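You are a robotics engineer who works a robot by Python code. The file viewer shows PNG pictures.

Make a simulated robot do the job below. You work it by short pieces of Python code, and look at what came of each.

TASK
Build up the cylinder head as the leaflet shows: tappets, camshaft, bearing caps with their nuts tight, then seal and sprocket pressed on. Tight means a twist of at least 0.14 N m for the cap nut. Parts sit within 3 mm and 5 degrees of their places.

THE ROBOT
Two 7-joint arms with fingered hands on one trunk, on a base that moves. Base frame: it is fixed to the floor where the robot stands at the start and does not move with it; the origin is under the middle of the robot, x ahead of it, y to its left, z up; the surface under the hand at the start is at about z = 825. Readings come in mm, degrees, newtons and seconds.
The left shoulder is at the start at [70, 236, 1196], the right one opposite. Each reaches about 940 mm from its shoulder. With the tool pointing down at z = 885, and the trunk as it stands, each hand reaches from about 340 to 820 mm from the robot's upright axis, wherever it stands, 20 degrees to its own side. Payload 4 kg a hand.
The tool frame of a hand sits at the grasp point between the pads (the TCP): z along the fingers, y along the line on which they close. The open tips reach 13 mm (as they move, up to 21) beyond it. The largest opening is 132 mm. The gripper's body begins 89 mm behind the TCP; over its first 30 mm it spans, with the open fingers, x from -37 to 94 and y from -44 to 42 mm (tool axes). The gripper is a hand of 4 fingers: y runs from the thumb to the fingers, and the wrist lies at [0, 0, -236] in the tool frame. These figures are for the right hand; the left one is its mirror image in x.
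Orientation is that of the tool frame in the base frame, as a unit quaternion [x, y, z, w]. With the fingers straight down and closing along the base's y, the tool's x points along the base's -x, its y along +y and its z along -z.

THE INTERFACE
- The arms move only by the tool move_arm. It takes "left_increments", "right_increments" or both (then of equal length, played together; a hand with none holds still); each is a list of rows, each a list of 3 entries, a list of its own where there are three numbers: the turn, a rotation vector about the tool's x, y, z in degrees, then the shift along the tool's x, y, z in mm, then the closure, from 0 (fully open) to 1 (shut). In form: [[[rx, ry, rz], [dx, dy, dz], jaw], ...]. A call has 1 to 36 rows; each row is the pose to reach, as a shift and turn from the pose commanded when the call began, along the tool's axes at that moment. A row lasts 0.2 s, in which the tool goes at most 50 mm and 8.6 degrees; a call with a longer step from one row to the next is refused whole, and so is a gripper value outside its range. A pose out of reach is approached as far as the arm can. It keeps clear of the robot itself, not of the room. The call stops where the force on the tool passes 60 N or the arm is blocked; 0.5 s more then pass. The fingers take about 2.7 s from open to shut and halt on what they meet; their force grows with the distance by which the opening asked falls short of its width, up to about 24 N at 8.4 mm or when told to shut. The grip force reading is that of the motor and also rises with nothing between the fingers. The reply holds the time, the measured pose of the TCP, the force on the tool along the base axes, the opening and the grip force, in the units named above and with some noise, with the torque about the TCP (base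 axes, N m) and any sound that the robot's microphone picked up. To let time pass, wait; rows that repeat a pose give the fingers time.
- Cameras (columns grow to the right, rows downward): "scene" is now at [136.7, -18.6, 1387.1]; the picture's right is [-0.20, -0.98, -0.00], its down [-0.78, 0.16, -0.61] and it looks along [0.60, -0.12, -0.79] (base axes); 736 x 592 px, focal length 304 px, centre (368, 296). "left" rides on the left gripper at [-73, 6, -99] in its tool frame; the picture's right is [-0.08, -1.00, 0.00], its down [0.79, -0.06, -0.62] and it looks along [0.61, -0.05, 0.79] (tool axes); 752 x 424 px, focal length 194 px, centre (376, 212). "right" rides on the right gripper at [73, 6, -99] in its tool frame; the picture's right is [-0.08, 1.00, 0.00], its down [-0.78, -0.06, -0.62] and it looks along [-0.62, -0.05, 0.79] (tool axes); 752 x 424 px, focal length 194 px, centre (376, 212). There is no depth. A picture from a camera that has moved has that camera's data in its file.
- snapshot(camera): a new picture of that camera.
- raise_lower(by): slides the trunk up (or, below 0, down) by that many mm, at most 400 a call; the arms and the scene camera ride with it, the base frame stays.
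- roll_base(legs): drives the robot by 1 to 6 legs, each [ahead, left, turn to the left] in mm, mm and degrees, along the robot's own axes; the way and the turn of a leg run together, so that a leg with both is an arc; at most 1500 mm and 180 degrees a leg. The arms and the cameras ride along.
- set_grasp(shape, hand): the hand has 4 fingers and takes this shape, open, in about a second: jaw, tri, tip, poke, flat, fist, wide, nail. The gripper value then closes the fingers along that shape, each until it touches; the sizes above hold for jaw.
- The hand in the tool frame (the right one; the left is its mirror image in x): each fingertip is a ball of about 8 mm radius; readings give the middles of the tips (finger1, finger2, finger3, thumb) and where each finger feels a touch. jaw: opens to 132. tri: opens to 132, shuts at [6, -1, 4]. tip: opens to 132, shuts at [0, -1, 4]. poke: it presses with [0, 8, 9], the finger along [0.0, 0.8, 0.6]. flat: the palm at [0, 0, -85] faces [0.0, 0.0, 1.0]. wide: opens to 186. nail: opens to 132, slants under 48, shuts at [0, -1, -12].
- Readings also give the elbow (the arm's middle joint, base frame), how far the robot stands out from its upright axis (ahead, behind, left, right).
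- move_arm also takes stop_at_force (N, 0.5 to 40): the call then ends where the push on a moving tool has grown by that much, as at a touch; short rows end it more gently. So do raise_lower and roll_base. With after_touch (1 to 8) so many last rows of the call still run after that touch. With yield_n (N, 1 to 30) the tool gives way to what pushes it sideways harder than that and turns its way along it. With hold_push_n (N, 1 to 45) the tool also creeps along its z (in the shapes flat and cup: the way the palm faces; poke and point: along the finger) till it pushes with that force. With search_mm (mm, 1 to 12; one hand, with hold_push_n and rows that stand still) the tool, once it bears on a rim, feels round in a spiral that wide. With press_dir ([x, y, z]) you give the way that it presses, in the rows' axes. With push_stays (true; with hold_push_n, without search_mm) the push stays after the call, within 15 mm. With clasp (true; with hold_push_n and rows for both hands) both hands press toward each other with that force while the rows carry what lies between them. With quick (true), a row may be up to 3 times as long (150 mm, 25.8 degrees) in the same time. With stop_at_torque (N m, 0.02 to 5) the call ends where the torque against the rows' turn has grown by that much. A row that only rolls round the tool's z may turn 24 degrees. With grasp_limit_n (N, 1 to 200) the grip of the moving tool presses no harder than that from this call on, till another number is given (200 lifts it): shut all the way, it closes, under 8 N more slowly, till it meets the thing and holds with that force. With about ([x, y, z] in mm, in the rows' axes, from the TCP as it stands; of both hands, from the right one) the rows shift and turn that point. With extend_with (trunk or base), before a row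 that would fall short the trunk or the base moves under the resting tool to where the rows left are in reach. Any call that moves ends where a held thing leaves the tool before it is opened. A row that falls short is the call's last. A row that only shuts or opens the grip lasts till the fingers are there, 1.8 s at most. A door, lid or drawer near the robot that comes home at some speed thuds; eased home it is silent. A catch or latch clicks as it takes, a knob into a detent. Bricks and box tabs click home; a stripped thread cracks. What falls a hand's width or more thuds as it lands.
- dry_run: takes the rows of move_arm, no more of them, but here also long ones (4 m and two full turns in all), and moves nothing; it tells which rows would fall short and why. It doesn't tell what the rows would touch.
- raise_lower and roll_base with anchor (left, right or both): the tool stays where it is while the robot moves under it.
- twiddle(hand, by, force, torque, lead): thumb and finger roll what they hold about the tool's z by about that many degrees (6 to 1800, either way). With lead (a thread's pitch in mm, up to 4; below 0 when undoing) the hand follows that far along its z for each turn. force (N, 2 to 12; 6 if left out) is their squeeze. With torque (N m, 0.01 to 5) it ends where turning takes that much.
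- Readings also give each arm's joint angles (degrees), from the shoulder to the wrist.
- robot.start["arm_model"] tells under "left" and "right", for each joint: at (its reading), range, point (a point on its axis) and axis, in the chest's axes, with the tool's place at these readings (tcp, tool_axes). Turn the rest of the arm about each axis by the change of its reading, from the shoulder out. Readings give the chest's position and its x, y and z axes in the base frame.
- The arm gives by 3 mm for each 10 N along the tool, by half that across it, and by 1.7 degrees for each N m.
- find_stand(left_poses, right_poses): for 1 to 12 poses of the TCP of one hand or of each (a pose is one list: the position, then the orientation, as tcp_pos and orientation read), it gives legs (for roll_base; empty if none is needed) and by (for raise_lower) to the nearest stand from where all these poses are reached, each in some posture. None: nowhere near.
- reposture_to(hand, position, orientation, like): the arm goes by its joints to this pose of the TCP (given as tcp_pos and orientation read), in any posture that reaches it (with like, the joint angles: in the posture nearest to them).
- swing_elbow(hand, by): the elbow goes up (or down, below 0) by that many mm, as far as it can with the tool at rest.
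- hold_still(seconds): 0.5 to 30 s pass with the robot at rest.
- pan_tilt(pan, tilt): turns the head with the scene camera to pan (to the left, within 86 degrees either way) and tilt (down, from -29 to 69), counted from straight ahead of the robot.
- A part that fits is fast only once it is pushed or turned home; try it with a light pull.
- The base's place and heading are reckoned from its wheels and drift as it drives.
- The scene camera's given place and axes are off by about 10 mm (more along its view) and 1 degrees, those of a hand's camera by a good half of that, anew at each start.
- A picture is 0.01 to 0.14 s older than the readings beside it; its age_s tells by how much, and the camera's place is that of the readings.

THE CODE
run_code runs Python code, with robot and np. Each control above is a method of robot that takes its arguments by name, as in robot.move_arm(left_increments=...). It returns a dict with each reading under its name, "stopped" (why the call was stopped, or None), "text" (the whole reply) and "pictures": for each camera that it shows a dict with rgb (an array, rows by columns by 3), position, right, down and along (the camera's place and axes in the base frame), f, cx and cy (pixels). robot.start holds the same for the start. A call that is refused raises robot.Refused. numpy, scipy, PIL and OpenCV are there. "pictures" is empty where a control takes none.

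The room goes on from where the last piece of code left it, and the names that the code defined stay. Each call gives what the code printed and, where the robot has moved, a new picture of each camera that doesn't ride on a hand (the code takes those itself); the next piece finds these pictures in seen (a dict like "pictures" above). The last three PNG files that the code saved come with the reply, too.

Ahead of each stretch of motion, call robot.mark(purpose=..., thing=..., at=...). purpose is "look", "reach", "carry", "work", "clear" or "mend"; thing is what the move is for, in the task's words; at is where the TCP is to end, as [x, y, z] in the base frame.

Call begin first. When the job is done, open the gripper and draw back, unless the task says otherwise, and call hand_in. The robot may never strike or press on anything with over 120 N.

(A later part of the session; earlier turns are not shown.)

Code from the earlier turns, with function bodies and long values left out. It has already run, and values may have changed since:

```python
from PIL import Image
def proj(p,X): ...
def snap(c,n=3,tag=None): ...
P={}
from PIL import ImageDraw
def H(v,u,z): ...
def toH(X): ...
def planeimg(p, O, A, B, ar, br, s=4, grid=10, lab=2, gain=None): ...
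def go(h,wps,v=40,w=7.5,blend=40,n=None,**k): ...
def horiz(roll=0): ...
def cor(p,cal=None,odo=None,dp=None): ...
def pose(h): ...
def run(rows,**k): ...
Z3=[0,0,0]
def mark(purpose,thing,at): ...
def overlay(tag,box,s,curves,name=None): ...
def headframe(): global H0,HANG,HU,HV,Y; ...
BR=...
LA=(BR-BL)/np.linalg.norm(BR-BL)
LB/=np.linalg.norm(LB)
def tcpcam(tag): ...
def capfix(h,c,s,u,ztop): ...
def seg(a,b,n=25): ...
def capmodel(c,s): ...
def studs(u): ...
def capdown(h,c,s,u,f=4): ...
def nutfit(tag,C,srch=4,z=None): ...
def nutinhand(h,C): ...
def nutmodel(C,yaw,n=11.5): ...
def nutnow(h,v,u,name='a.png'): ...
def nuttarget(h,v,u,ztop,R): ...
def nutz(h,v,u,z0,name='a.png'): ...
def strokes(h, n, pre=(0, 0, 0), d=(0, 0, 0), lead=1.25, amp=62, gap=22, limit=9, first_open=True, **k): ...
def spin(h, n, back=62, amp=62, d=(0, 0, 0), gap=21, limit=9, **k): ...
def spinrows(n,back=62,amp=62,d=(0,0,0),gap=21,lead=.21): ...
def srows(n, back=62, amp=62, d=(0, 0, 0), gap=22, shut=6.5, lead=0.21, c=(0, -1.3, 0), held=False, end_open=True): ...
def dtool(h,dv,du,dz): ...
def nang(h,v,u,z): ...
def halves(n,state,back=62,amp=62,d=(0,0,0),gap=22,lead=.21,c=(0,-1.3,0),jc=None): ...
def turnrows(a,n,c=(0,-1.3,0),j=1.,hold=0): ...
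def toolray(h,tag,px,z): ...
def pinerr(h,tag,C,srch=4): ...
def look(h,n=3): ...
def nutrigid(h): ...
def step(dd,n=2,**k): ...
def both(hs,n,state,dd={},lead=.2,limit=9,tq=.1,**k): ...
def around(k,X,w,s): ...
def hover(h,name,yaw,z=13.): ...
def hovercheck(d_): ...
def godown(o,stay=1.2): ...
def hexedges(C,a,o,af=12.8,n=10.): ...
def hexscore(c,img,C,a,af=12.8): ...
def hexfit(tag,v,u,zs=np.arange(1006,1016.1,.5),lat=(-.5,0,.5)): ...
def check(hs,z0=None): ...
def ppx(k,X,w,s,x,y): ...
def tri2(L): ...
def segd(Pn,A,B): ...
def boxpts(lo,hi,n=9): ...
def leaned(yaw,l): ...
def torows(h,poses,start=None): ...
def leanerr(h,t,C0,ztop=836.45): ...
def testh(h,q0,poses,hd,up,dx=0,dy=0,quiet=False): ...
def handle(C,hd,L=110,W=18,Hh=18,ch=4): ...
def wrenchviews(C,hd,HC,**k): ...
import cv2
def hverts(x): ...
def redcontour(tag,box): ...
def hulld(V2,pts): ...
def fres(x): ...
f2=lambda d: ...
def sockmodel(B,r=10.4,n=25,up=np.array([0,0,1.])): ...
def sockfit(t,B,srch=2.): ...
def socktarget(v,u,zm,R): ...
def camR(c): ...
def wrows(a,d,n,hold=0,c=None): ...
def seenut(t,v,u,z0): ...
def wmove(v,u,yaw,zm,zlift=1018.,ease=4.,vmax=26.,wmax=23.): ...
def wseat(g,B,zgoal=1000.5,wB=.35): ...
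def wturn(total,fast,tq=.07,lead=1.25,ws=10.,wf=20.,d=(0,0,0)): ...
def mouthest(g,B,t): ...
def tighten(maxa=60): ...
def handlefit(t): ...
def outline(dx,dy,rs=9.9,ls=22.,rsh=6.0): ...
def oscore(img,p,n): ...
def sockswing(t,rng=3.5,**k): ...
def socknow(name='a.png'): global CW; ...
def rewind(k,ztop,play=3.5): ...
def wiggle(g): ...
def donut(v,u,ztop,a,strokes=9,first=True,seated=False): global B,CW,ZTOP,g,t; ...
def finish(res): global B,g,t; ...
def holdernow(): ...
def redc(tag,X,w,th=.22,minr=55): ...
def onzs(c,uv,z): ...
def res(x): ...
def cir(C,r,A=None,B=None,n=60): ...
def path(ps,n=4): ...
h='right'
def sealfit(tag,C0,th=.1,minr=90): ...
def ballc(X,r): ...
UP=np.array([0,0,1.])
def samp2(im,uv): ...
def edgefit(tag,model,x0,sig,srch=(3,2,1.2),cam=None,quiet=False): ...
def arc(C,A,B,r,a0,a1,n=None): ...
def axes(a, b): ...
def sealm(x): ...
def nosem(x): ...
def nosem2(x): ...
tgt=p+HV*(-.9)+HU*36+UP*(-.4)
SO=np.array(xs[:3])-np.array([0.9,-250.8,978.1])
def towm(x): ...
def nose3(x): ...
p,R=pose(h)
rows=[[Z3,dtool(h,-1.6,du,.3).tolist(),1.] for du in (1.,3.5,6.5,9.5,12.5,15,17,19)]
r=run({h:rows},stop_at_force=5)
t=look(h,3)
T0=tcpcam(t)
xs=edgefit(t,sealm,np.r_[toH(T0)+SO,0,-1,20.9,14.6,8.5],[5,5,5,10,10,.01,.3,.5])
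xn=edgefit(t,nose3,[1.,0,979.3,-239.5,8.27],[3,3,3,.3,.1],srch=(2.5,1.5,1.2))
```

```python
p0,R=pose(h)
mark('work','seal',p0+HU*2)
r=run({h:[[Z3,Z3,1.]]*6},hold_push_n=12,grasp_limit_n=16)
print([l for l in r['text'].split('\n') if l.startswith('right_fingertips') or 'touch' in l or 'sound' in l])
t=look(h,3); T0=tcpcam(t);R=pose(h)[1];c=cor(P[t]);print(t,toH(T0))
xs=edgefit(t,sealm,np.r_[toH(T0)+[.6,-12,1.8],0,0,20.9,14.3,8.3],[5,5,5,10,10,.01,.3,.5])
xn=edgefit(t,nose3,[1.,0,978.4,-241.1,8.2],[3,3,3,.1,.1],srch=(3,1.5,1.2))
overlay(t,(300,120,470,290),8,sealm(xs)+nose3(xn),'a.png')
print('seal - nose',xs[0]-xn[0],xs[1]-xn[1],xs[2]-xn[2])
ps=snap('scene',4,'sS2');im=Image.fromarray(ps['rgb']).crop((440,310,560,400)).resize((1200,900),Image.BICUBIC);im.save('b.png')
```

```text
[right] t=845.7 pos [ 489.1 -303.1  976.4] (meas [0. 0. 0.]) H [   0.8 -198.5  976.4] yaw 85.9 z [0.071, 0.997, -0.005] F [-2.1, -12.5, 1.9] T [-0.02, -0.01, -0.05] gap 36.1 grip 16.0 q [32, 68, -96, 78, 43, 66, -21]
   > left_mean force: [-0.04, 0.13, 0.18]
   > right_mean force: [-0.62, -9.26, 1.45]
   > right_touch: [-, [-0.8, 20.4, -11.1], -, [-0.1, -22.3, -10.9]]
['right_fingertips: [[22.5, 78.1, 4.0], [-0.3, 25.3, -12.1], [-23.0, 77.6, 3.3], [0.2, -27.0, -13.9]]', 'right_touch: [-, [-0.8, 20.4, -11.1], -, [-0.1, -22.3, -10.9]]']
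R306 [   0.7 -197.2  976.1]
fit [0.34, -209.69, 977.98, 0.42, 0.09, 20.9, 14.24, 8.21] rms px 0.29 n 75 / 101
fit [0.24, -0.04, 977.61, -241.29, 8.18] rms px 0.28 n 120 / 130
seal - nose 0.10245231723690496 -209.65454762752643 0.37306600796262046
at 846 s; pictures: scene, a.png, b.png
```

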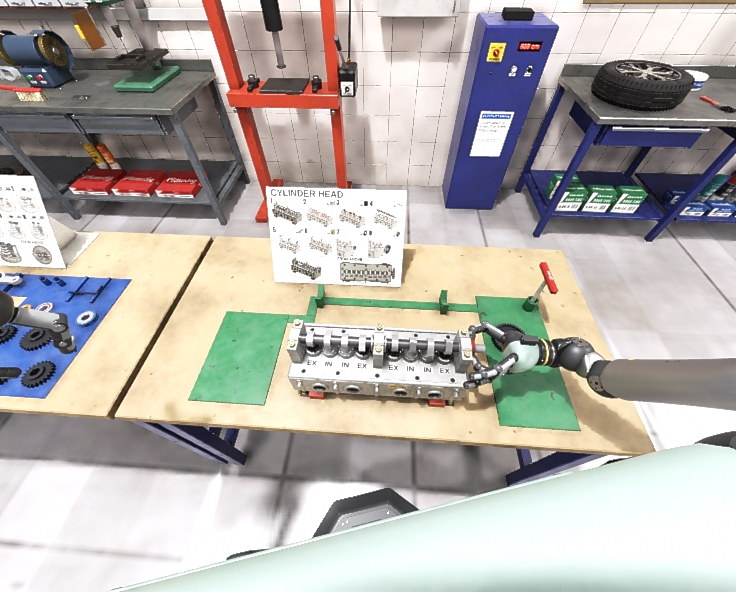

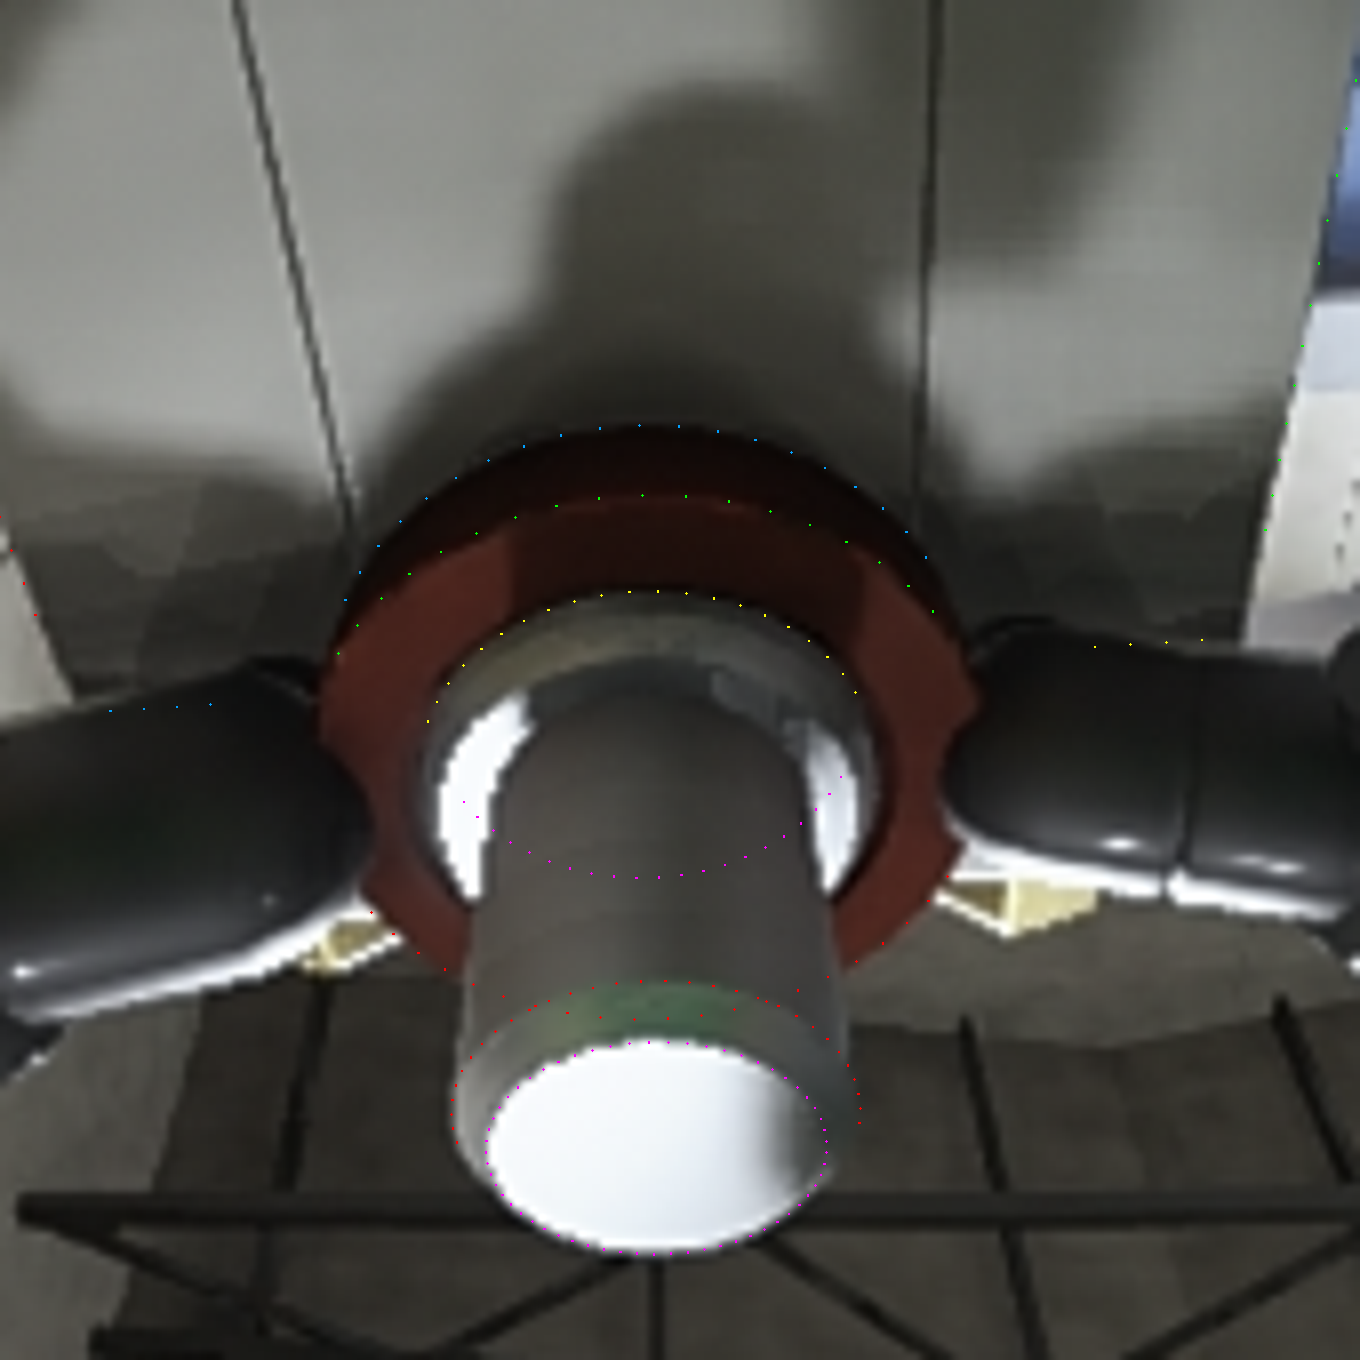

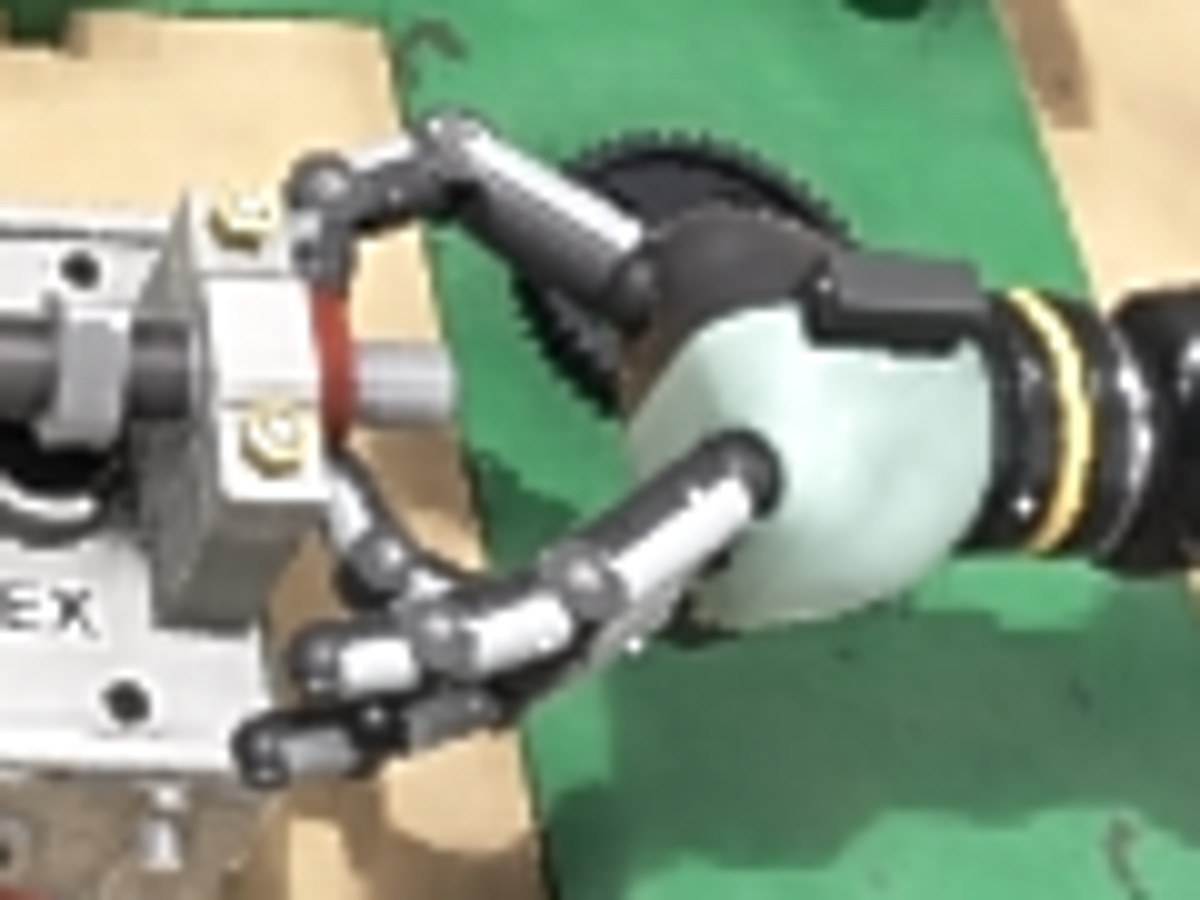

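```python
np.set_printoptions(precision=2,suppress=True)
print(LA,LB)
LN=np.cross(LA,LB)
def onleaf(c,u,v):
    d=c['along']+c['right']*(u-c['cx'])/c['f']+c['down']*(v-c['cy'])/c['f'];X=c['position']+d*((BR-c['position'])@LN)/(d@LN);return X,(X-BR)@LA,(X-BR)@LB
X,a0,b0=onleaf(cor(P['R303']),98,38);print(X,a0,b0)
print(onleaf(cor(P['R303']),200,40))
L=[]
for k,p in P.items():
    c=cor(p); d=X-c['position']
    if d@c['along']<20: continue
    uv=proj(c,np.array([X,X+LA]))
    if 15<uv[0,0]<p['rgb'].shape[1]-15 and 15<uv[0,1]<p['rgb'].shape[0]-15:
        px=p['rgb'][int(uv[0,1])-6:int(uv[0,1])+6,int(uv[0,0])-6:int(uv[0,0])+6].mean()
        if px>90: L.append((round(float(np.linalg.norm(uv[1]-uv[0])),2),k))
L.sort(reverse=True);print(L[:24])
ims=[planeimg(P[k],BR,LA,LB,(a0-30,a0+25),(b0-30,b0+30),s=6,grid=0) for _,k in L[:12]]
W=Image.new('RGB',(4*331,3*361))
for i,im in enumerate(ims): W.paste(im,((i%4)*331,(i//4)*361))
W.save('a.png')
```

```text
[-0.05 -1.   -0.  ] [ 0.49 -0.02  0.87]
[ 822.01 -158.24  868.91] -26.228751450219086 46.87292741188472
(array([825.76,   9.61, 861.31]), np.float64(-194.05524115791803), np.float64(38.050765872737585))
[(1.68, 'L40'), (1.58, 'L39'), (1.42, 'R306'), (1.42, 'R305'), (1.4, 'R101'), (1.39, 'R69'), (1.33, 'R68'), (1.31, 'R67'), (1.25, 'R304'), (1.19, 'R99'), (1.1, 'R97'), (0.97, 'R303'), (0.96, 'R250'), (0.89, 'L54'), (0.86, 'L53'), (0.83, 'L52'), (0.82, 'R262'), (0.82, 'R261'), (0.82, 'R260'), (0.82, 'R251'), (0.78, 'R89'), (0.78, 'R87'), (0.74, 'R75'), (0.74, 'L35')]
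at 846 s; pictures: a.png
```

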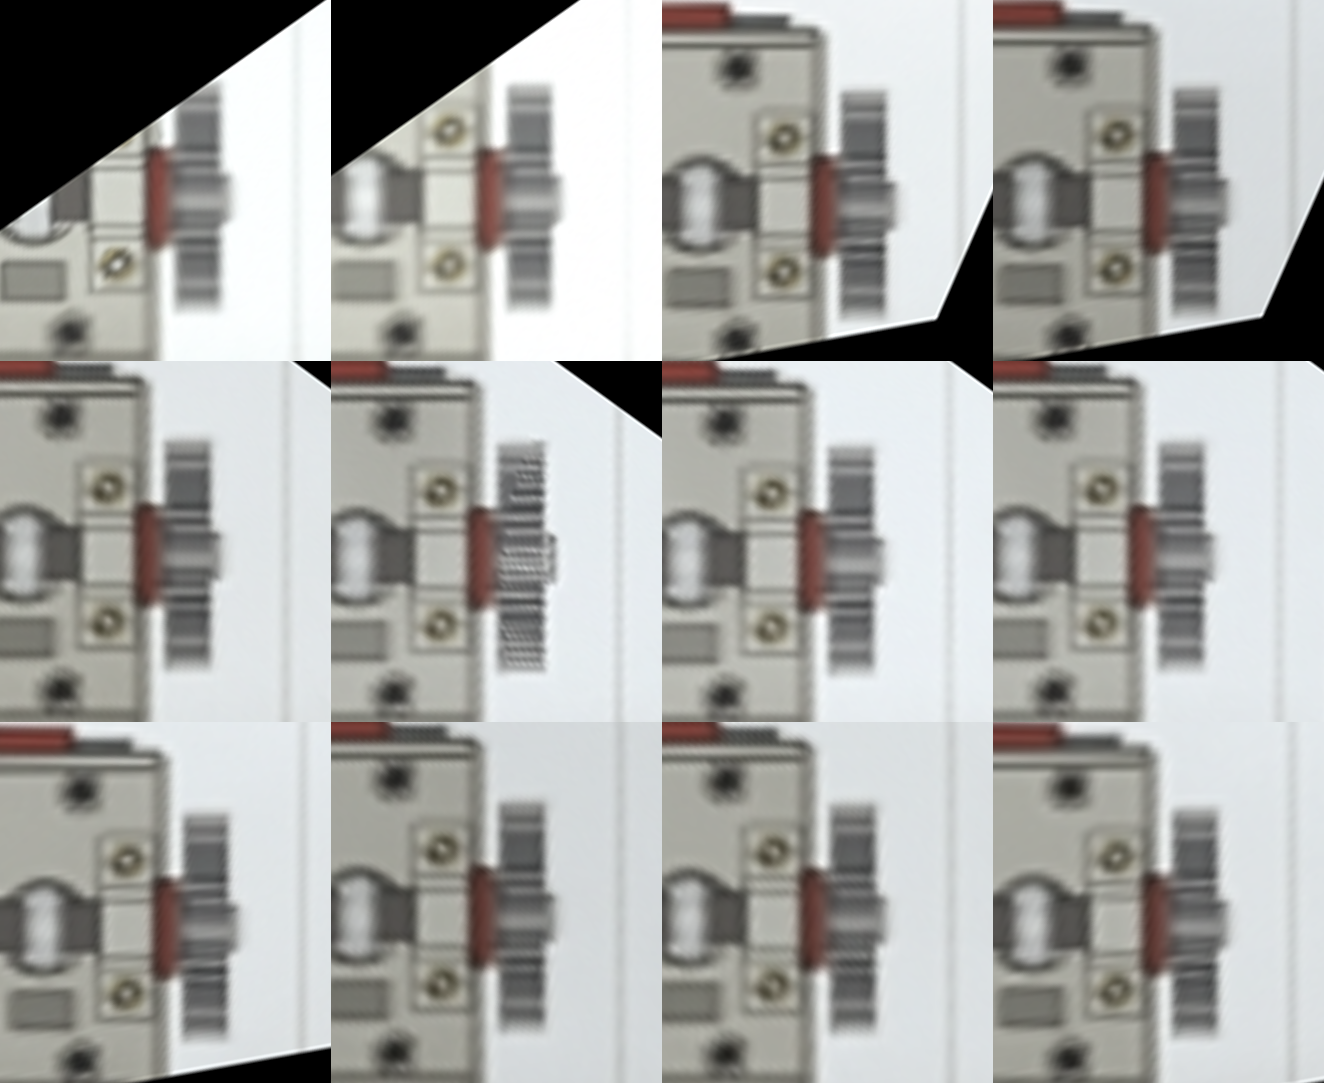

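```python
ks=['L39','R306','R305','R101','R69','R68','R67','R304','R99','R97']
ims=[np.array(planeimg(P[k],BR,LA,LB,(a0-30,a0+25),(b0-25,b0+25),s=12,grid=0)).astype(np.float32) for k in ks]
ref=cv2.cvtColor(ims[3],cv2.COLOR_RGB2GRAY);acc=[]
for k,im in zip(ks,ims):
    g=cv2.cvtColor(im,cv2.COLOR_RGB2GRAY)
    tm=ref[130:480,150:470];rr=cv2.matchTemplate(g,tm,cv2.TM_CCOEFF_NORMED);_,mv,_,ml=cv2.minMaxLoc(rr)
    M=np.array([[1,0,ml[0]-150],[0,1,ml[1]-130]],np.float32)
    mk=np.zeros(ref.shape,np.uint8);mk[110:500,130:480]=1
    try:
        M2=np.array([[1,0,ml[0]],[0,1,ml[1]]],np.float32)
        cc,M2=cv2.findTransformECC(tm,g,M2,cv2.MOTION_AFFINE,(3,100,1e-6),None,5)
        M=M2.copy();M[:,2]=M2[:,2]-M2[:,:2]@np.array([150,130],np.float32)
    except Exception as e: print(k,'ecc fail')
    w=cv2.warpAffine(im,M,ref.shape[::-1],flags=cv2.INTER_CUBIC|cv2.WARP_INVERSE_MAP);w=w/np.median(w[250:350,500:540].reshape(-1,3),0)*235;acc.append(w);print(k,round(mv,3),M.round(3).tolist())
A=np.mean(acc,0);A2=np.clip(A+1.2*(A-cv2.GaussianBlur(A,(0,0),7)),0,255).astype(np.uint8)
im=Image.fromarray(A2).resize((A2.shape[1]*2,A2.shape[0]*2),Image.BICUBIC);d=ImageDraw.Draw(im)
for x in range(0,660,20): d.line([(2*x,0),(2*x,12)],fill=(255,0,0));d.text((2*x-8,14),str(x),fill=(255,0,0))
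for y in range(0,600,20): d.line([(0,2*y),(12,2*y)],fill=(255,0,0));d.text((14,2*y-5),str(y),fill=(255,0,0))
im.save('a.png');LEAF=A
```

```text
L39 0.954 [[0.9879999756813049, -0.006000000052154064, 26.964000701904297], [-0.027000000700354576, 0.9760000109672546, 25.731000900268555]]
R306 0.996 [[0.9919999837875366, -0.0020000000949949026, 30.868000030517578], [-0.0020000000949949026, 0.9940000176429749, 25.232999801635742]]
R305 0.995 [[0.9900000095367432, -0.004000000189989805, 34.5369987487793], [-0.0020000000949949026, 0.9919999837875366, 19.19099998474121]]
R101 1.0 [[1.0, 0.0, 0.02199999988079071], [0.0, 1.0, 0.013000000268220901]]
R69 0.978 [[1.0049999952316284, 0.0010000000474974513, 2.2070000171661377], [-0.0, 0.9990000128746033, 6.3979997634887695]]
R68 0.996 [[0.9940000176429749, 0.0010000000474974513, 4.7230000495910645], [-0.0020000000949949026, 0.996999979019165, 12.79699993133545]]
R67 0.996 [[0.9950000047683716, -0.0020000000949949026, 3.3010001182556152], [0.0020000000949949026, 0.9990000128746033, 2.7090001106262207]]
R304 0.994 [[0.9850000143051147, -0.003000000026077032, 41.81399917602539], [-0.0020000000949949026, 0.9890000224113464, 27.327999114990234]]
R99 0.997 [[1.0, -0.0, 6.513999938964844], [0.0020000000949949026, 0.9990000128746033, 1.3849999904632568]]
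R97 0.997 [[0.9980000257492065, 0.0010000000474974513, 6.668000221252441], [0.0010000000474974513, 0.9990000128746033, 6.23199987411499]]
at 846 s; pictures: a.png
```

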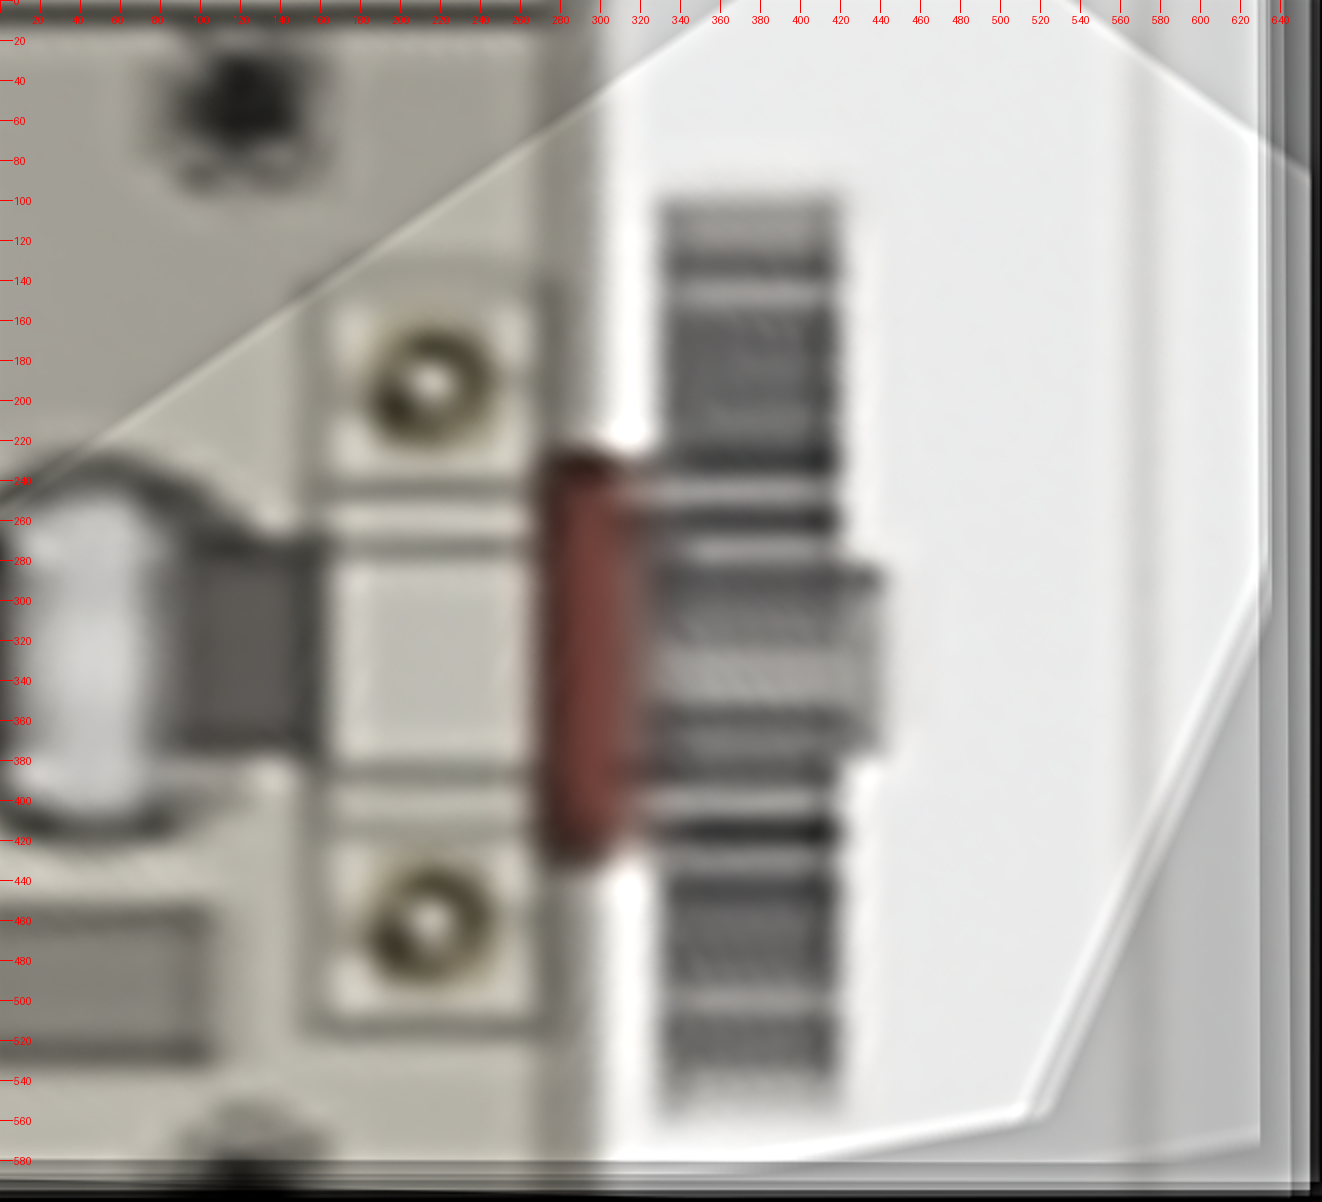

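```python
X=H(0,-222,980.5);L=[]
for k,p in P.items():
    c=cor(p); d=X-c['position']
    if d@c['along']<20 or k[0] not in 'RL' or int(k[1:])<110: continue
    uv=proj(c,np.array([H(0,-205,980.5),H(0,-240,980.5)]))
    if (uv>10).all() and (uv[:,0]<742).all() and (uv[:,1]<414).all():
        L.append((round(abs(d@HU)/np.linalg.norm(d),2),round(float(np.linalg.norm(uv[1]-uv[0])/35),2),k))
L.sort();print(L[:30])
sel=[l for l in L if l[1]>.7][:12]
W=Image.new('RGB',(1440,1080))
for i,l in enumerate(sel):
    c=cor(P[l[2]]);d=c['position']-X;d-=HU*(d@HU);d/=np.linalg.norm(d);B=np.cross(d,-HU)
    W.paste(planeimg(P[l[2]],H(0,0,980.5),-HU,B,(180,252),(-36,36),s=5,grid=10),((i%4)*360,(i//4)*360));print(l,toH(c['position']))
W.save('a.png')
```

```text
[(np.float64(0.0), 1.94, 'R211'), (np.float64(0.01), 1.5, 'R177'), (np.float64(0.01), 1.92, 'R207'), (np.float64(0.01), 1.92, 'R209'), (np.float64(0.02), 1.51, 'R173'), (np.float64(0.02), 1.54, 'R175'), (np.float64(0.02), 1.92, 'R203'), (np.float64(0.02), 1.93, 'R205'), (np.float64(0.03), 1.89, 'R201'), (np.float64(0.06), 1.52, 'R167'), (np.float64(0.06), 1.53, 'R169'), (np.float64(0.06), 1.53, 'R171'), (np.float64(0.11), 0.85, 'R286'), (np.float64(0.11), 0.89, 'R287'), (np.float64(0.2), 0.83, 'R285'), (np.float64(0.22), 0.7, 'R288'), (np.float64(0.22), 0.7, 'R289'), (np.float64(0.22), 0.73, 'R290'), (np.float64(0.28), 0.71, 'R291'), (np.float64(0.28), 0.77, 'R280'), (np.float64(0.28), 0.78, 'R284'), (np.float64(0.28), 0.8, 'R281'), (np.float64(0.29), 0.76, 'R282'), (np.float64(0.3), 0.73, 'R292'), (np.float64(0.3), 0.77, 'R283'), (np.float64(0.32), 1.13, 'R163'), (np.float64(0.34), 1.12, 'R161'), (np.float64(0.34), 1.16, 'R165'), (np.float64(0.38), 1.34, 'R195'), (np.float64(0.39), 1.37, 'R197')]
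(np.float64(0.0), 1.94, 'R211') [  24.13 -222.12 1101.78]
(np.float64(0.01), 1.5, 'R177') [  81.07 -223.05 1102.13]
(np.float64(0.01), 1.92, 'R207') [  24.06 -223.19 1102.79]
(np.float64(0.01), 1.92, 'R209') [  24.06 -223.19 1102.79]
(np.float64(0.02), 1.51, 'R173') [  79.54 -225.02 1102.67]
(np.float64(0.02), 1.54, 'R175') [  79.42 -224.37 1100.63]
(np.float64(0.02), 1.92, 'R203') [  21.34 -224.37 1104.51]
(np.float64(0.02), 1.93, 'R205') [  23.77 -224.18 1102.52]
(np.float64(0.03), 1.89, 'R201') [  22.83 -225.91 1105.55]
(np.float64(0.06), 1.52, 'R167') [  75.6  -230.21 1105.81]
(np.float64(0.06), 1.53, 'R169') [  75.67 -230.61 1104.21]
(np.float64(0.06), 1.53, 'R171') [  76.02 -230.18 1104.3 ]
at 846 s; pictures: a.png
```

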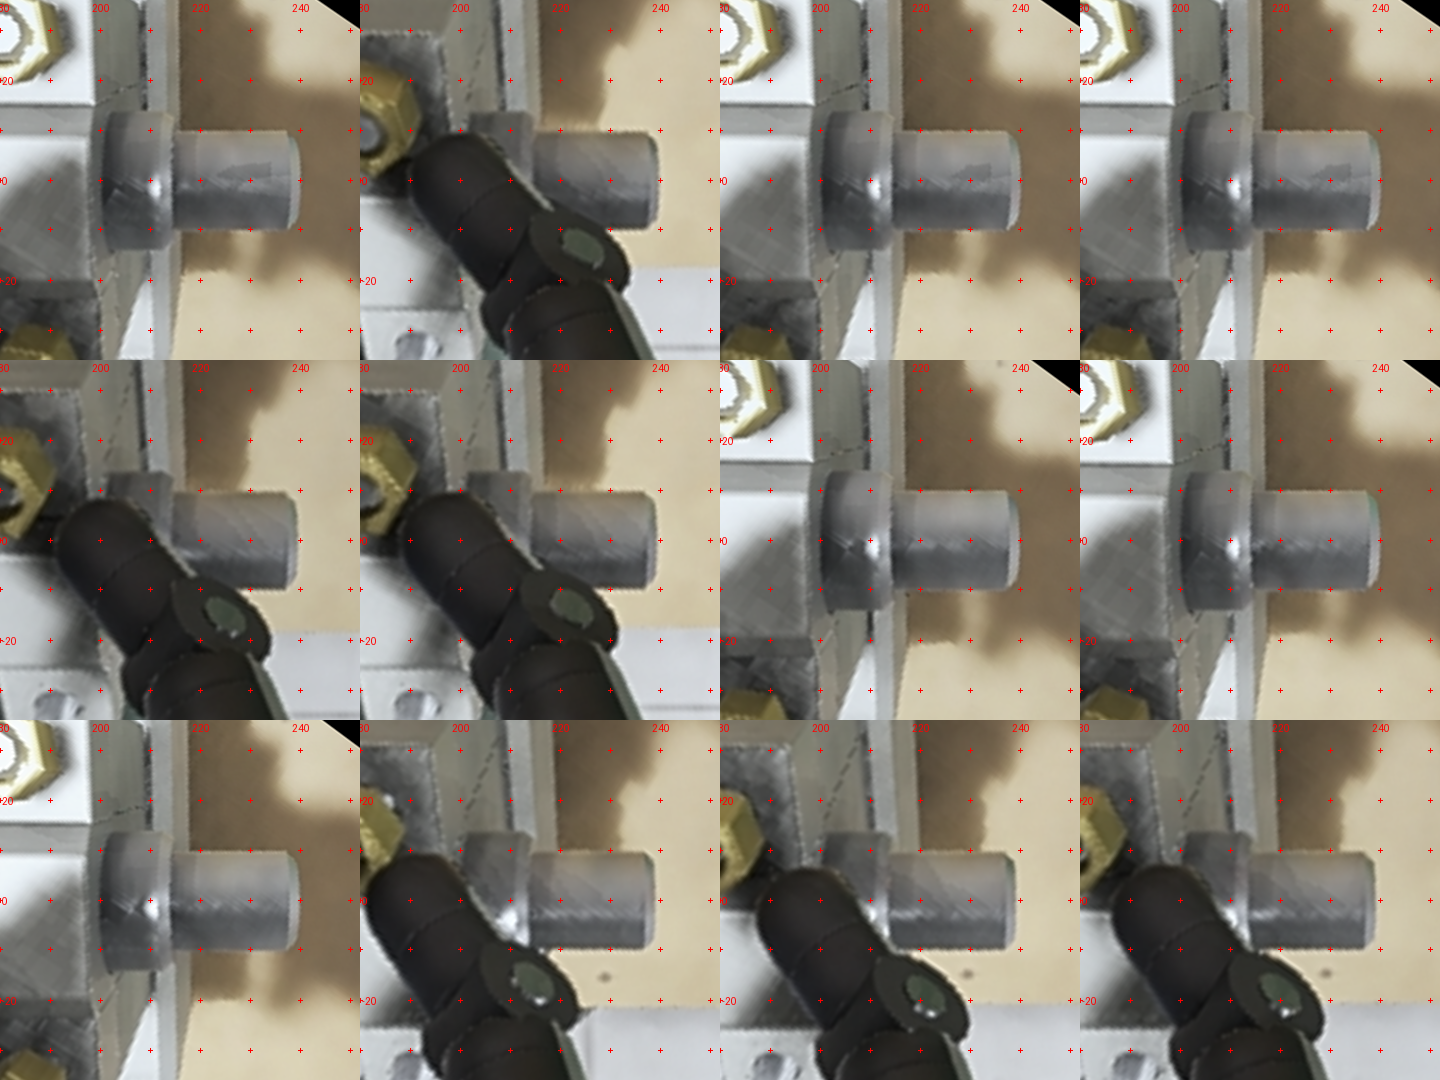

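```python
p0,R=pose(h)
mark('work','seal',p0-HU*1.5)
r=run({h:[[Z3,[0,0,-d],1.] for d in (2,4,5.5,5.5,5.5)]})
print([l for l in r['text'].split('\n') if l.startswith('right_fingertips') or 'touch' in l or 'sound' in l])
t=look(h,3); T0=tcpcam(t);R=pose(h)[1];c=cor(P[t]);print(t,toH(T0))
xs=edgefit(t,sealm,np.r_[toH(T0)+[.6,-11,1.8],0,0,20.9,14.3,8.3],[5,5,5,10,10,.01,.3,.5])
xn=edgefit(t,nose3,[xs[0],xs[1]+209.6,xs[2]-.3,-241.2,8.2],[3,3,3,.1,.1],srch=(3,1.5,1.2))
overlay(t,(300,120,470,290),6,sealm(xs)+nose3(xn),'a.png')
print('seal - nose',xs[0]-xn[0],xs[1]-xn[1],xs[2]-xn[2])
```

```text
[right] t=846.7 pos [ 487.3 -303.4  976.6] (meas [0. 0. 0.]) H [  -1.02 -198.91  976.6 ] yaw 86.3 z [0.065, 0.998, -0.005] F [0.7, -4.3, 0.2] T [0.01, -0.01, -0.04] gap 35.2 grip 16.3 q [31, 68, -95, 78, 44, 67, -21]
   > left_mean force: [-0.23, -0.16, 0.17]
   > right_mean force: [0.52, -4.77, 0.77]
   > right_touch: [-, [0.0, 19.9, -12.9], -, [-0.6, -21.9, -12.6]]
['right_fingertips: [[22.5, 78.1, 4.0], [-0.3, 25.3, -12.1], [-23.0, 77.6, 3.3], [0.0, -26.9, -13.1]]', 'right_touch: [-, [0.0, 19.9, -12.9], -, [-0.6, -21.9, -12.6]]']
R307 [  -0.41 -196.52  975.68]
fit [-0.34, -208.35, 977.71, 0.49, 0.05, 20.9, 14.2, 8.16] rms px 0.22 n 72 / 101
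fit [-0.4, 1.17, 977.15, -241.47, 8.14] rms px 0.35 n 119 / 130
seal - nose 0.063355102481023 -209.5191075667998 0.566936621037371
at 847 s; pictures: scene, a.png
```

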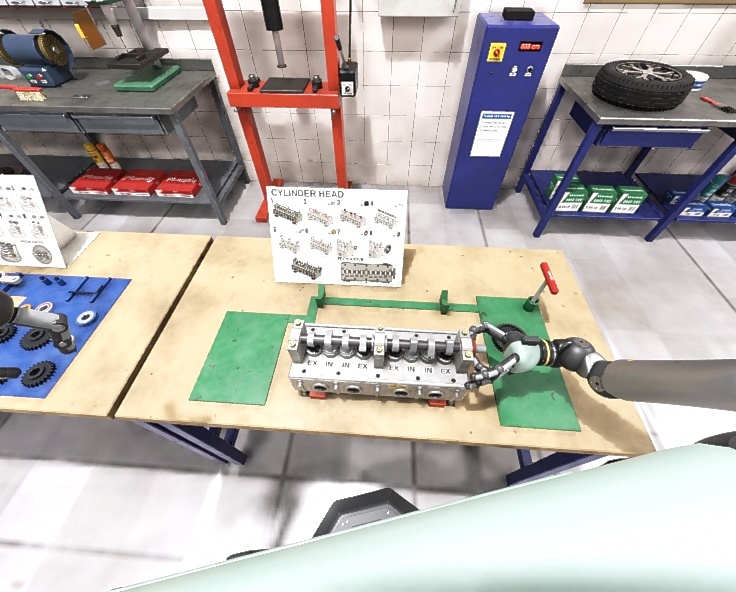

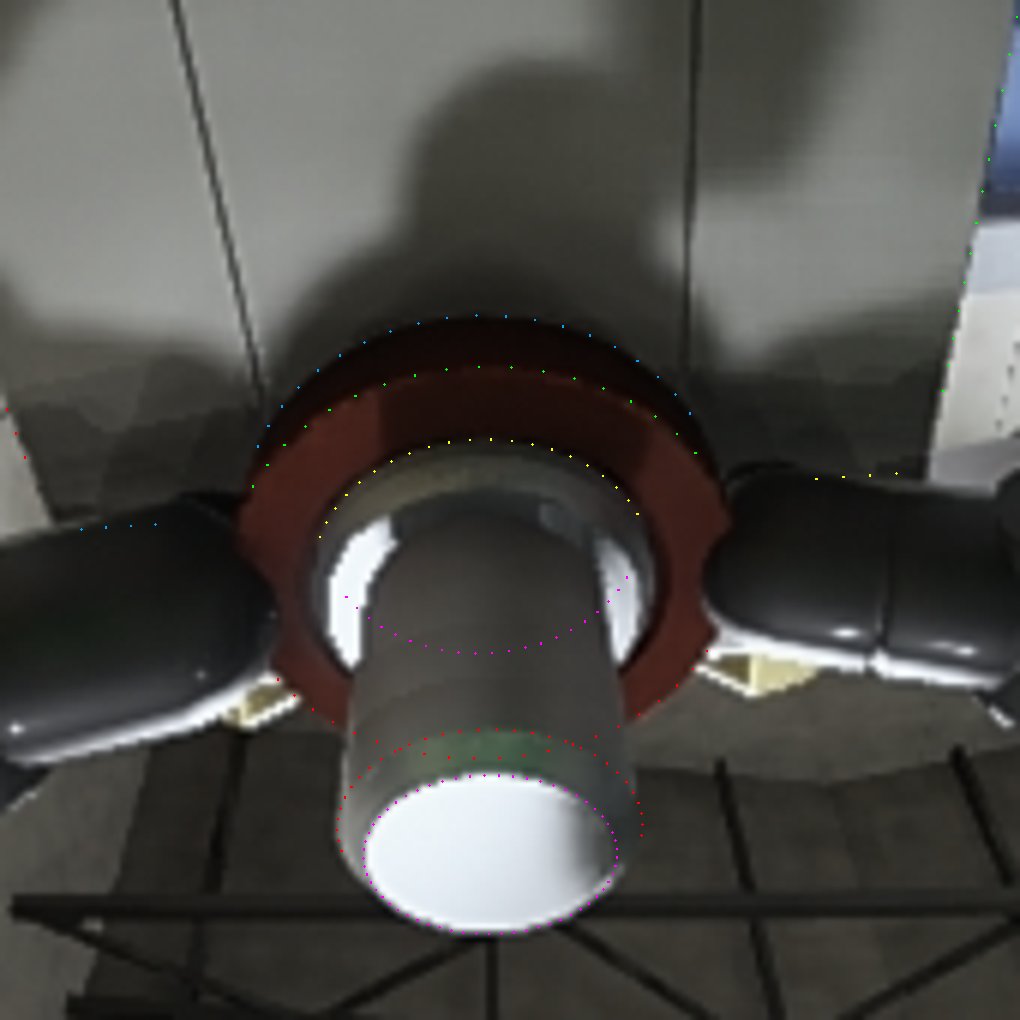

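```python
r=run({h:[[Z3,[0,0,-d],1.] for d in (2,4,5.5,5.5,5.5)]})
print([l for l in r['text'].split('\n') if l.startswith('right_fingertips') or 'touch' in l or 'sound' in l])
t=look(h,3); T0=tcpcam(t);R=pose(h)[1];c=cor(P[t]);print(t,toH(T0))
xs=edgefit(t,sealm,np.r_[toH(T0)+[.3,-10.5,1.8],0,0,20.9,14.3,8.3],[5,5,5,10,10,.01,.3,.5])
xn=edgefit(t,nose3,[xs[0],xs[1]+209.6,xs[2]-.3,-241.2,8.2],[3,3,3,.1,.1],srch=(3,1.5,1.2))
overlay(t,(300,120,470,290),6,sealm(xs)+nose3(xn),'a.png')
print('seal - nose',xs[0]-xn[0],xs[1]-xn[1],xs[2]-xn[2])
```

```text
[right] t=847.8 pos [ 487.1 -304.5  977.2] (meas [0. 0. 0.]) H [  -1.15 -200.02  977.2 ] yaw 86.3 z [0.064, 0.998, -0.002] F [1.0, 4.1, -2.8] T [0.0, -0.03, 0.0] gap 30.0 grip 15.8 q [31, 68, -94, 77, 44, 67, -20]
   > left_mean force: [-0.59, 0.24, 0.12]
   > right_mean force: [0.9, 3.63, -2.37]
   > right_touch: [-, [-1.1, 18.7, -9.9], -, [0.5, -22.2, -9.6]]
['right_fingertips: [[22.5, 78.1, 4.0], [0.9, 22.7, -11.6], [-23.0, 77.6, 3.3], [-0.2, -25.2, -12.4]]', 'right_touch: [-, [-1.1, 18.7, -9.9], -, [0.5, -22.2, -9.6]]']
R308 [   0.98 -197.73  978.08]
fit [1.7, -208.77, 979.75, 0.57, -0.17, 20.9, 14.21, 8.08] rms px 0.26 n 73 / 101
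fit [1.63, 1.02, 979.66, -241.26, 8.2] rms px 0.3 n 123 / 130
seal - nose 0.064643163988225 -209.7911452771472 0.088466162008217
at 848 s; pictures: scene, a.png
```

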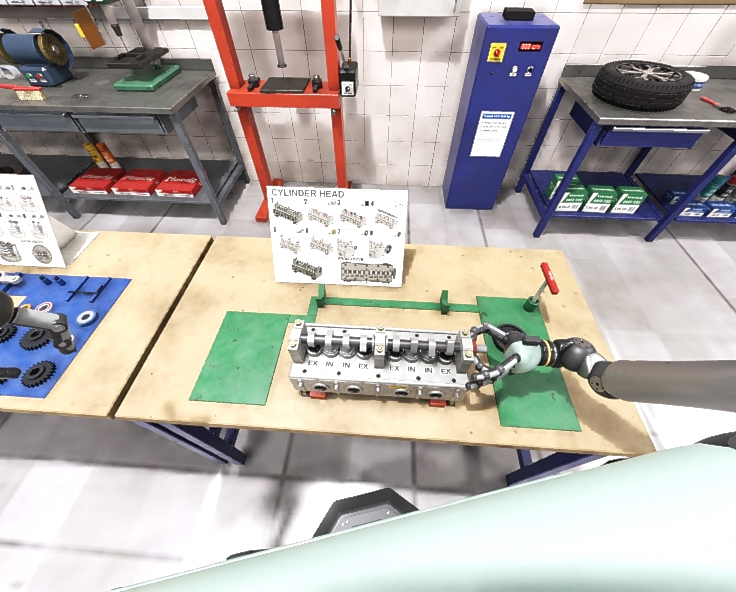

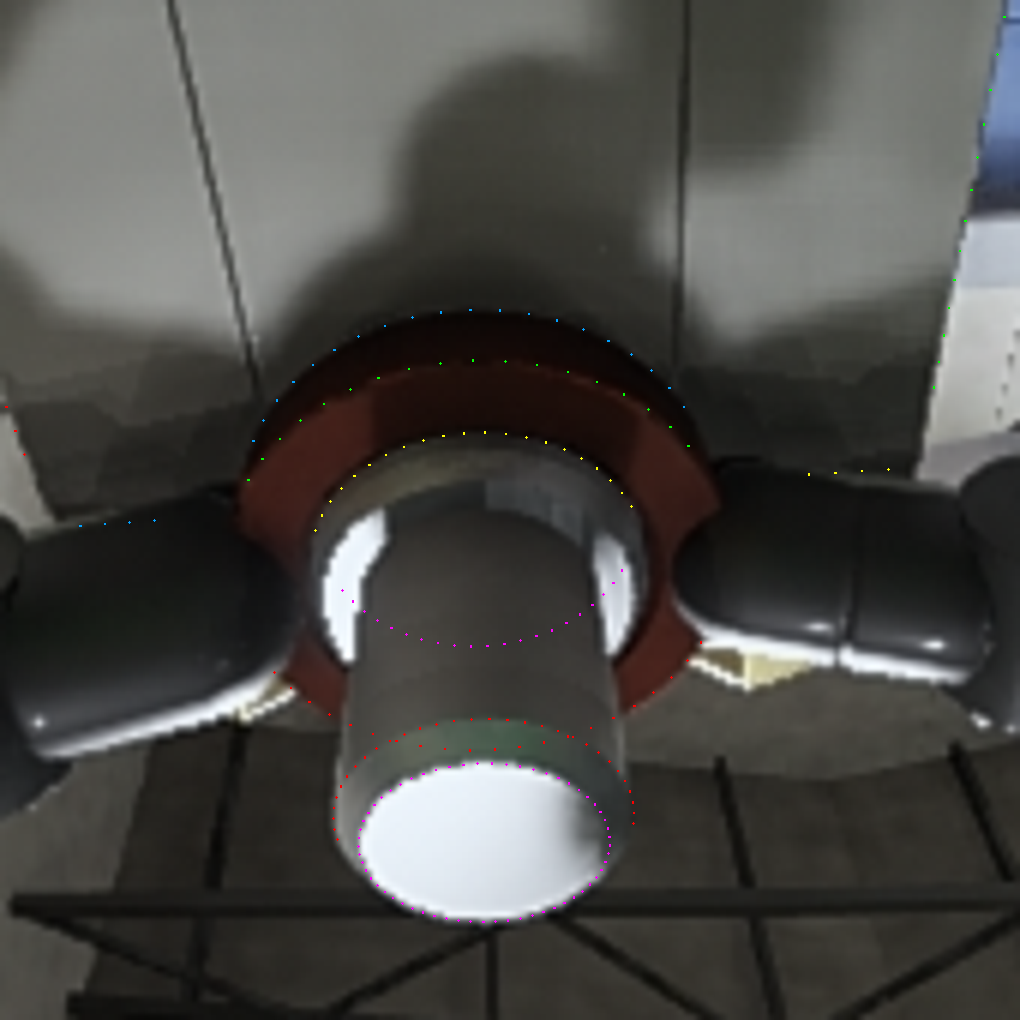

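```python
X=np.array([594.5,-479.6,845]);L=[]
for k,p in P.items():
    c=cor(p); d=X-c['position']
    if d@c['along']<20 or k[0] not in 'R': continue
    uv=proj(c,cir(X,46))
    if (uv>2).all() and (uv[:,0]<750).all() and (uv[:,1]<422).all():
        u,v=proj(c,cir([594.5,-479.6,848.7],14.5,n=16)).round().astype(int).T
        br=np.median(p['rgb'][v,u].mean(1))
        if br>140: L.append((round(float(np.ptp(uv,axis=0).max())),k,c['position'].round()))
L.sort(key=lambda a:-a[0]);print(L[:30])
sel=[l[1] for l in L[:40:4]][:8]
W=Image.new('RGB',(1440,720))
for i,k in enumerate(sel):
    W.paste(around(k,X,90,2),((i%4)*360,(i//4)*360))
print(sel);W.save('a.png')
```

```text
[(214, 'R65', array([ 534., -604.,  940.])), (214, 'R66', array([ 534., -604.,  940.])), (196, 'R299', array([ 433., -552.,  922.])), (171, 'R302', array([ 432., -553.,  937.])), (156, 'R64', array([ 534., -603.,  973.])), (153, 'R298', array([ 433., -554.,  950.])), (129, 'R108', array([ 453., -491., 1023.])), (129, 'R144', array([ 453., -491., 1023.])), (114, 'R71', array([ 579., -623.,  938.])), (111, 'R72', array([ 578., -628.,  940.])), (95, 'R70', array([ 581., -626.,  972.])), (90, 'R165', array([ 575., -277., 1106.])), (88, 'R161', array([ 573., -276., 1112.])), (87, 'R163', array([ 575., -278., 1112.])), (76, 'R285', array([ 522., -275., 1235.])), (69, 'R212', array([ 490., -409., 1147.])), (66, 'R242', array([ 705., -633., 1100.])), (65, 'R255', array([ 546.,  106., 1245.])), (63, 'R63', array([ 539., -607., 1130.])), (63, 'R245', array([ 705., -633., 1115.])), (55, 'R290', array([ 571., -271., 1236.])), (54, 'R288', array([ 569., -270., 1248.])), (54, 'R289', array([ 572., -268., 1246.])), (53, 'R281', array([ 507., -252., 1235.])), (53, 'R284', array([ 509., -253., 1242.])), (52, 'R280',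 array([ 507., -250., 1247.])), (47, 'R282', array([ 496., -245., 1248.])), (47, 'R283', array([ 496., -245., 1245.])), (45, 'R257', array([ 519.,  -62., 1248.])), (45, 'R292', array([ 551., -248., 1237.]))]
['R65', 'R64', 'R71', 'R161', 'R242', 'R290', 'R284', 'R257']
at 848 s; pictures: a.png
```

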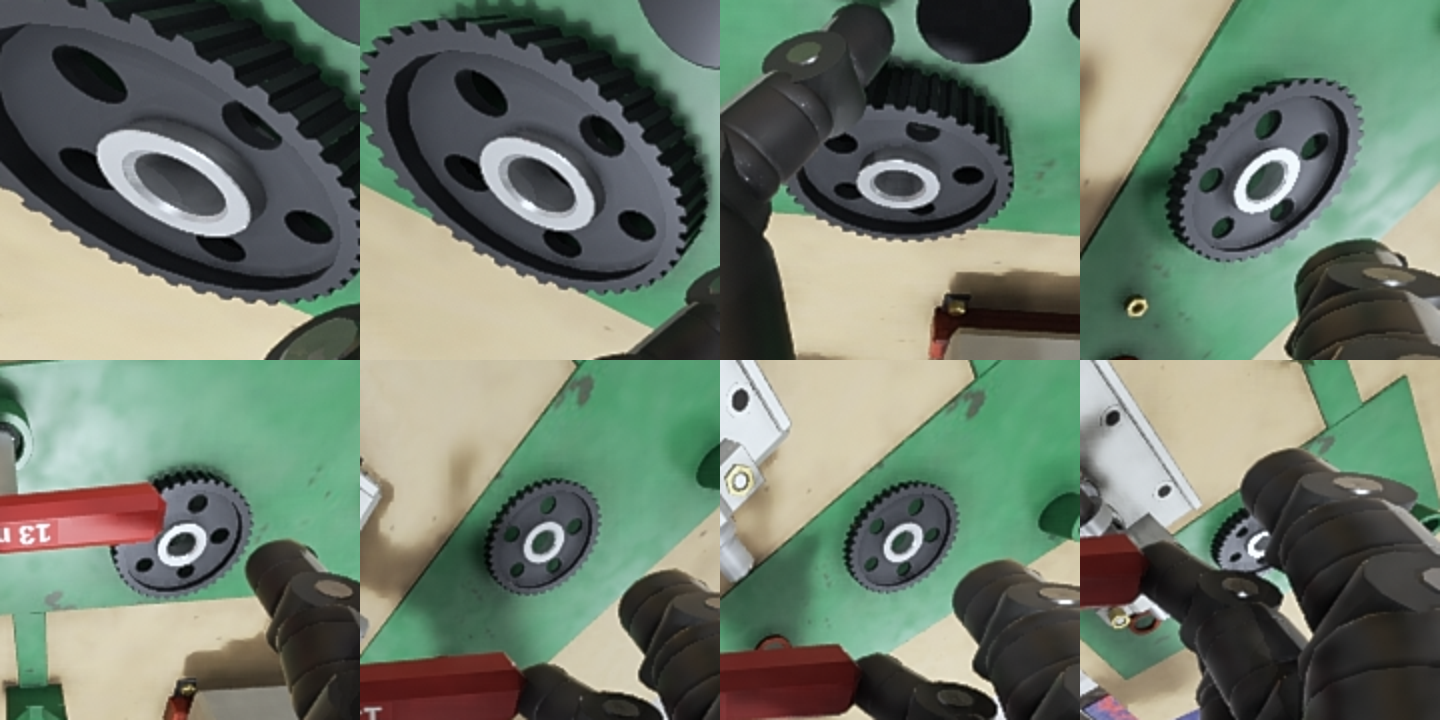

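```python
EXv=np.array([1.,0,0]);EYv=np.array([0,1.,0])
def hubm(x): return [arc(np.array([x[0],x[1],848.7]),EXv,EYv,x[2],0,354)]
HB={}
for k in ['R65','R64','R71','R161','R299','R298','R108','R165','R285']:
    x=edgefit(k,hubm,[594.5,-479.6,17.3],[5,5,2],srch=(4,2,1.2),quiet=True);HB[k]=x;print(k,x,cor(P[k])['position'].round())
    
def sprc(x,y,zh=848.7,zr=846.5,zb=828.4):
    return [cir([x,y,zh],17.4),cir([x,y,zr],38.5,n=90),cir([x,y,zr],47,n=120),cir([x,y,zb],47,n=120)]
ims=[]
for k in ['R65','R71','R299']:
    u,v=proj(cor(P[k]),X[None])[0];w=120 if k!='R71' else 80
    ims.append(overlay(k,(int(u-w),int(v-w*.75),int(u+w),int(v+w*.75)),720//(2*w),sprc(*HB[k][:2])))
W=Image.new('RGB',(1440,1080))
for i,im in enumerate(ims): W.paste(im,((i%2)*720,(i//2)*540))
W.save('a.png')
```

```text
R65 [ 592.77 -481.04   16.83] [ 534. -604.  940.]
R64 [ 592.8  -480.39   16.97] [ 534. -603.  973.]
R71 [ 595.21 -482.82   16.7 ] [ 579. -623.  938.]
R161 [ 594.79 -479.06   17.1 ] [ 573. -276. 1112.]
R299 [ 594.01 -478.4    17.04] [ 433. -552.  922.]
R298 [ 593.34 -479.46   16.96] [ 433. -554.  950.]
R108 [ 594.08 -479.22   17.01] [ 453. -491. 1023.]
R165 [ 594.63 -478.48   17.04] [ 575. -277. 1106.]
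R285 [ 594.53 -478.53   17.1 ] [ 522. -275. 1235.]
at 848 s; pictures: a.png
```

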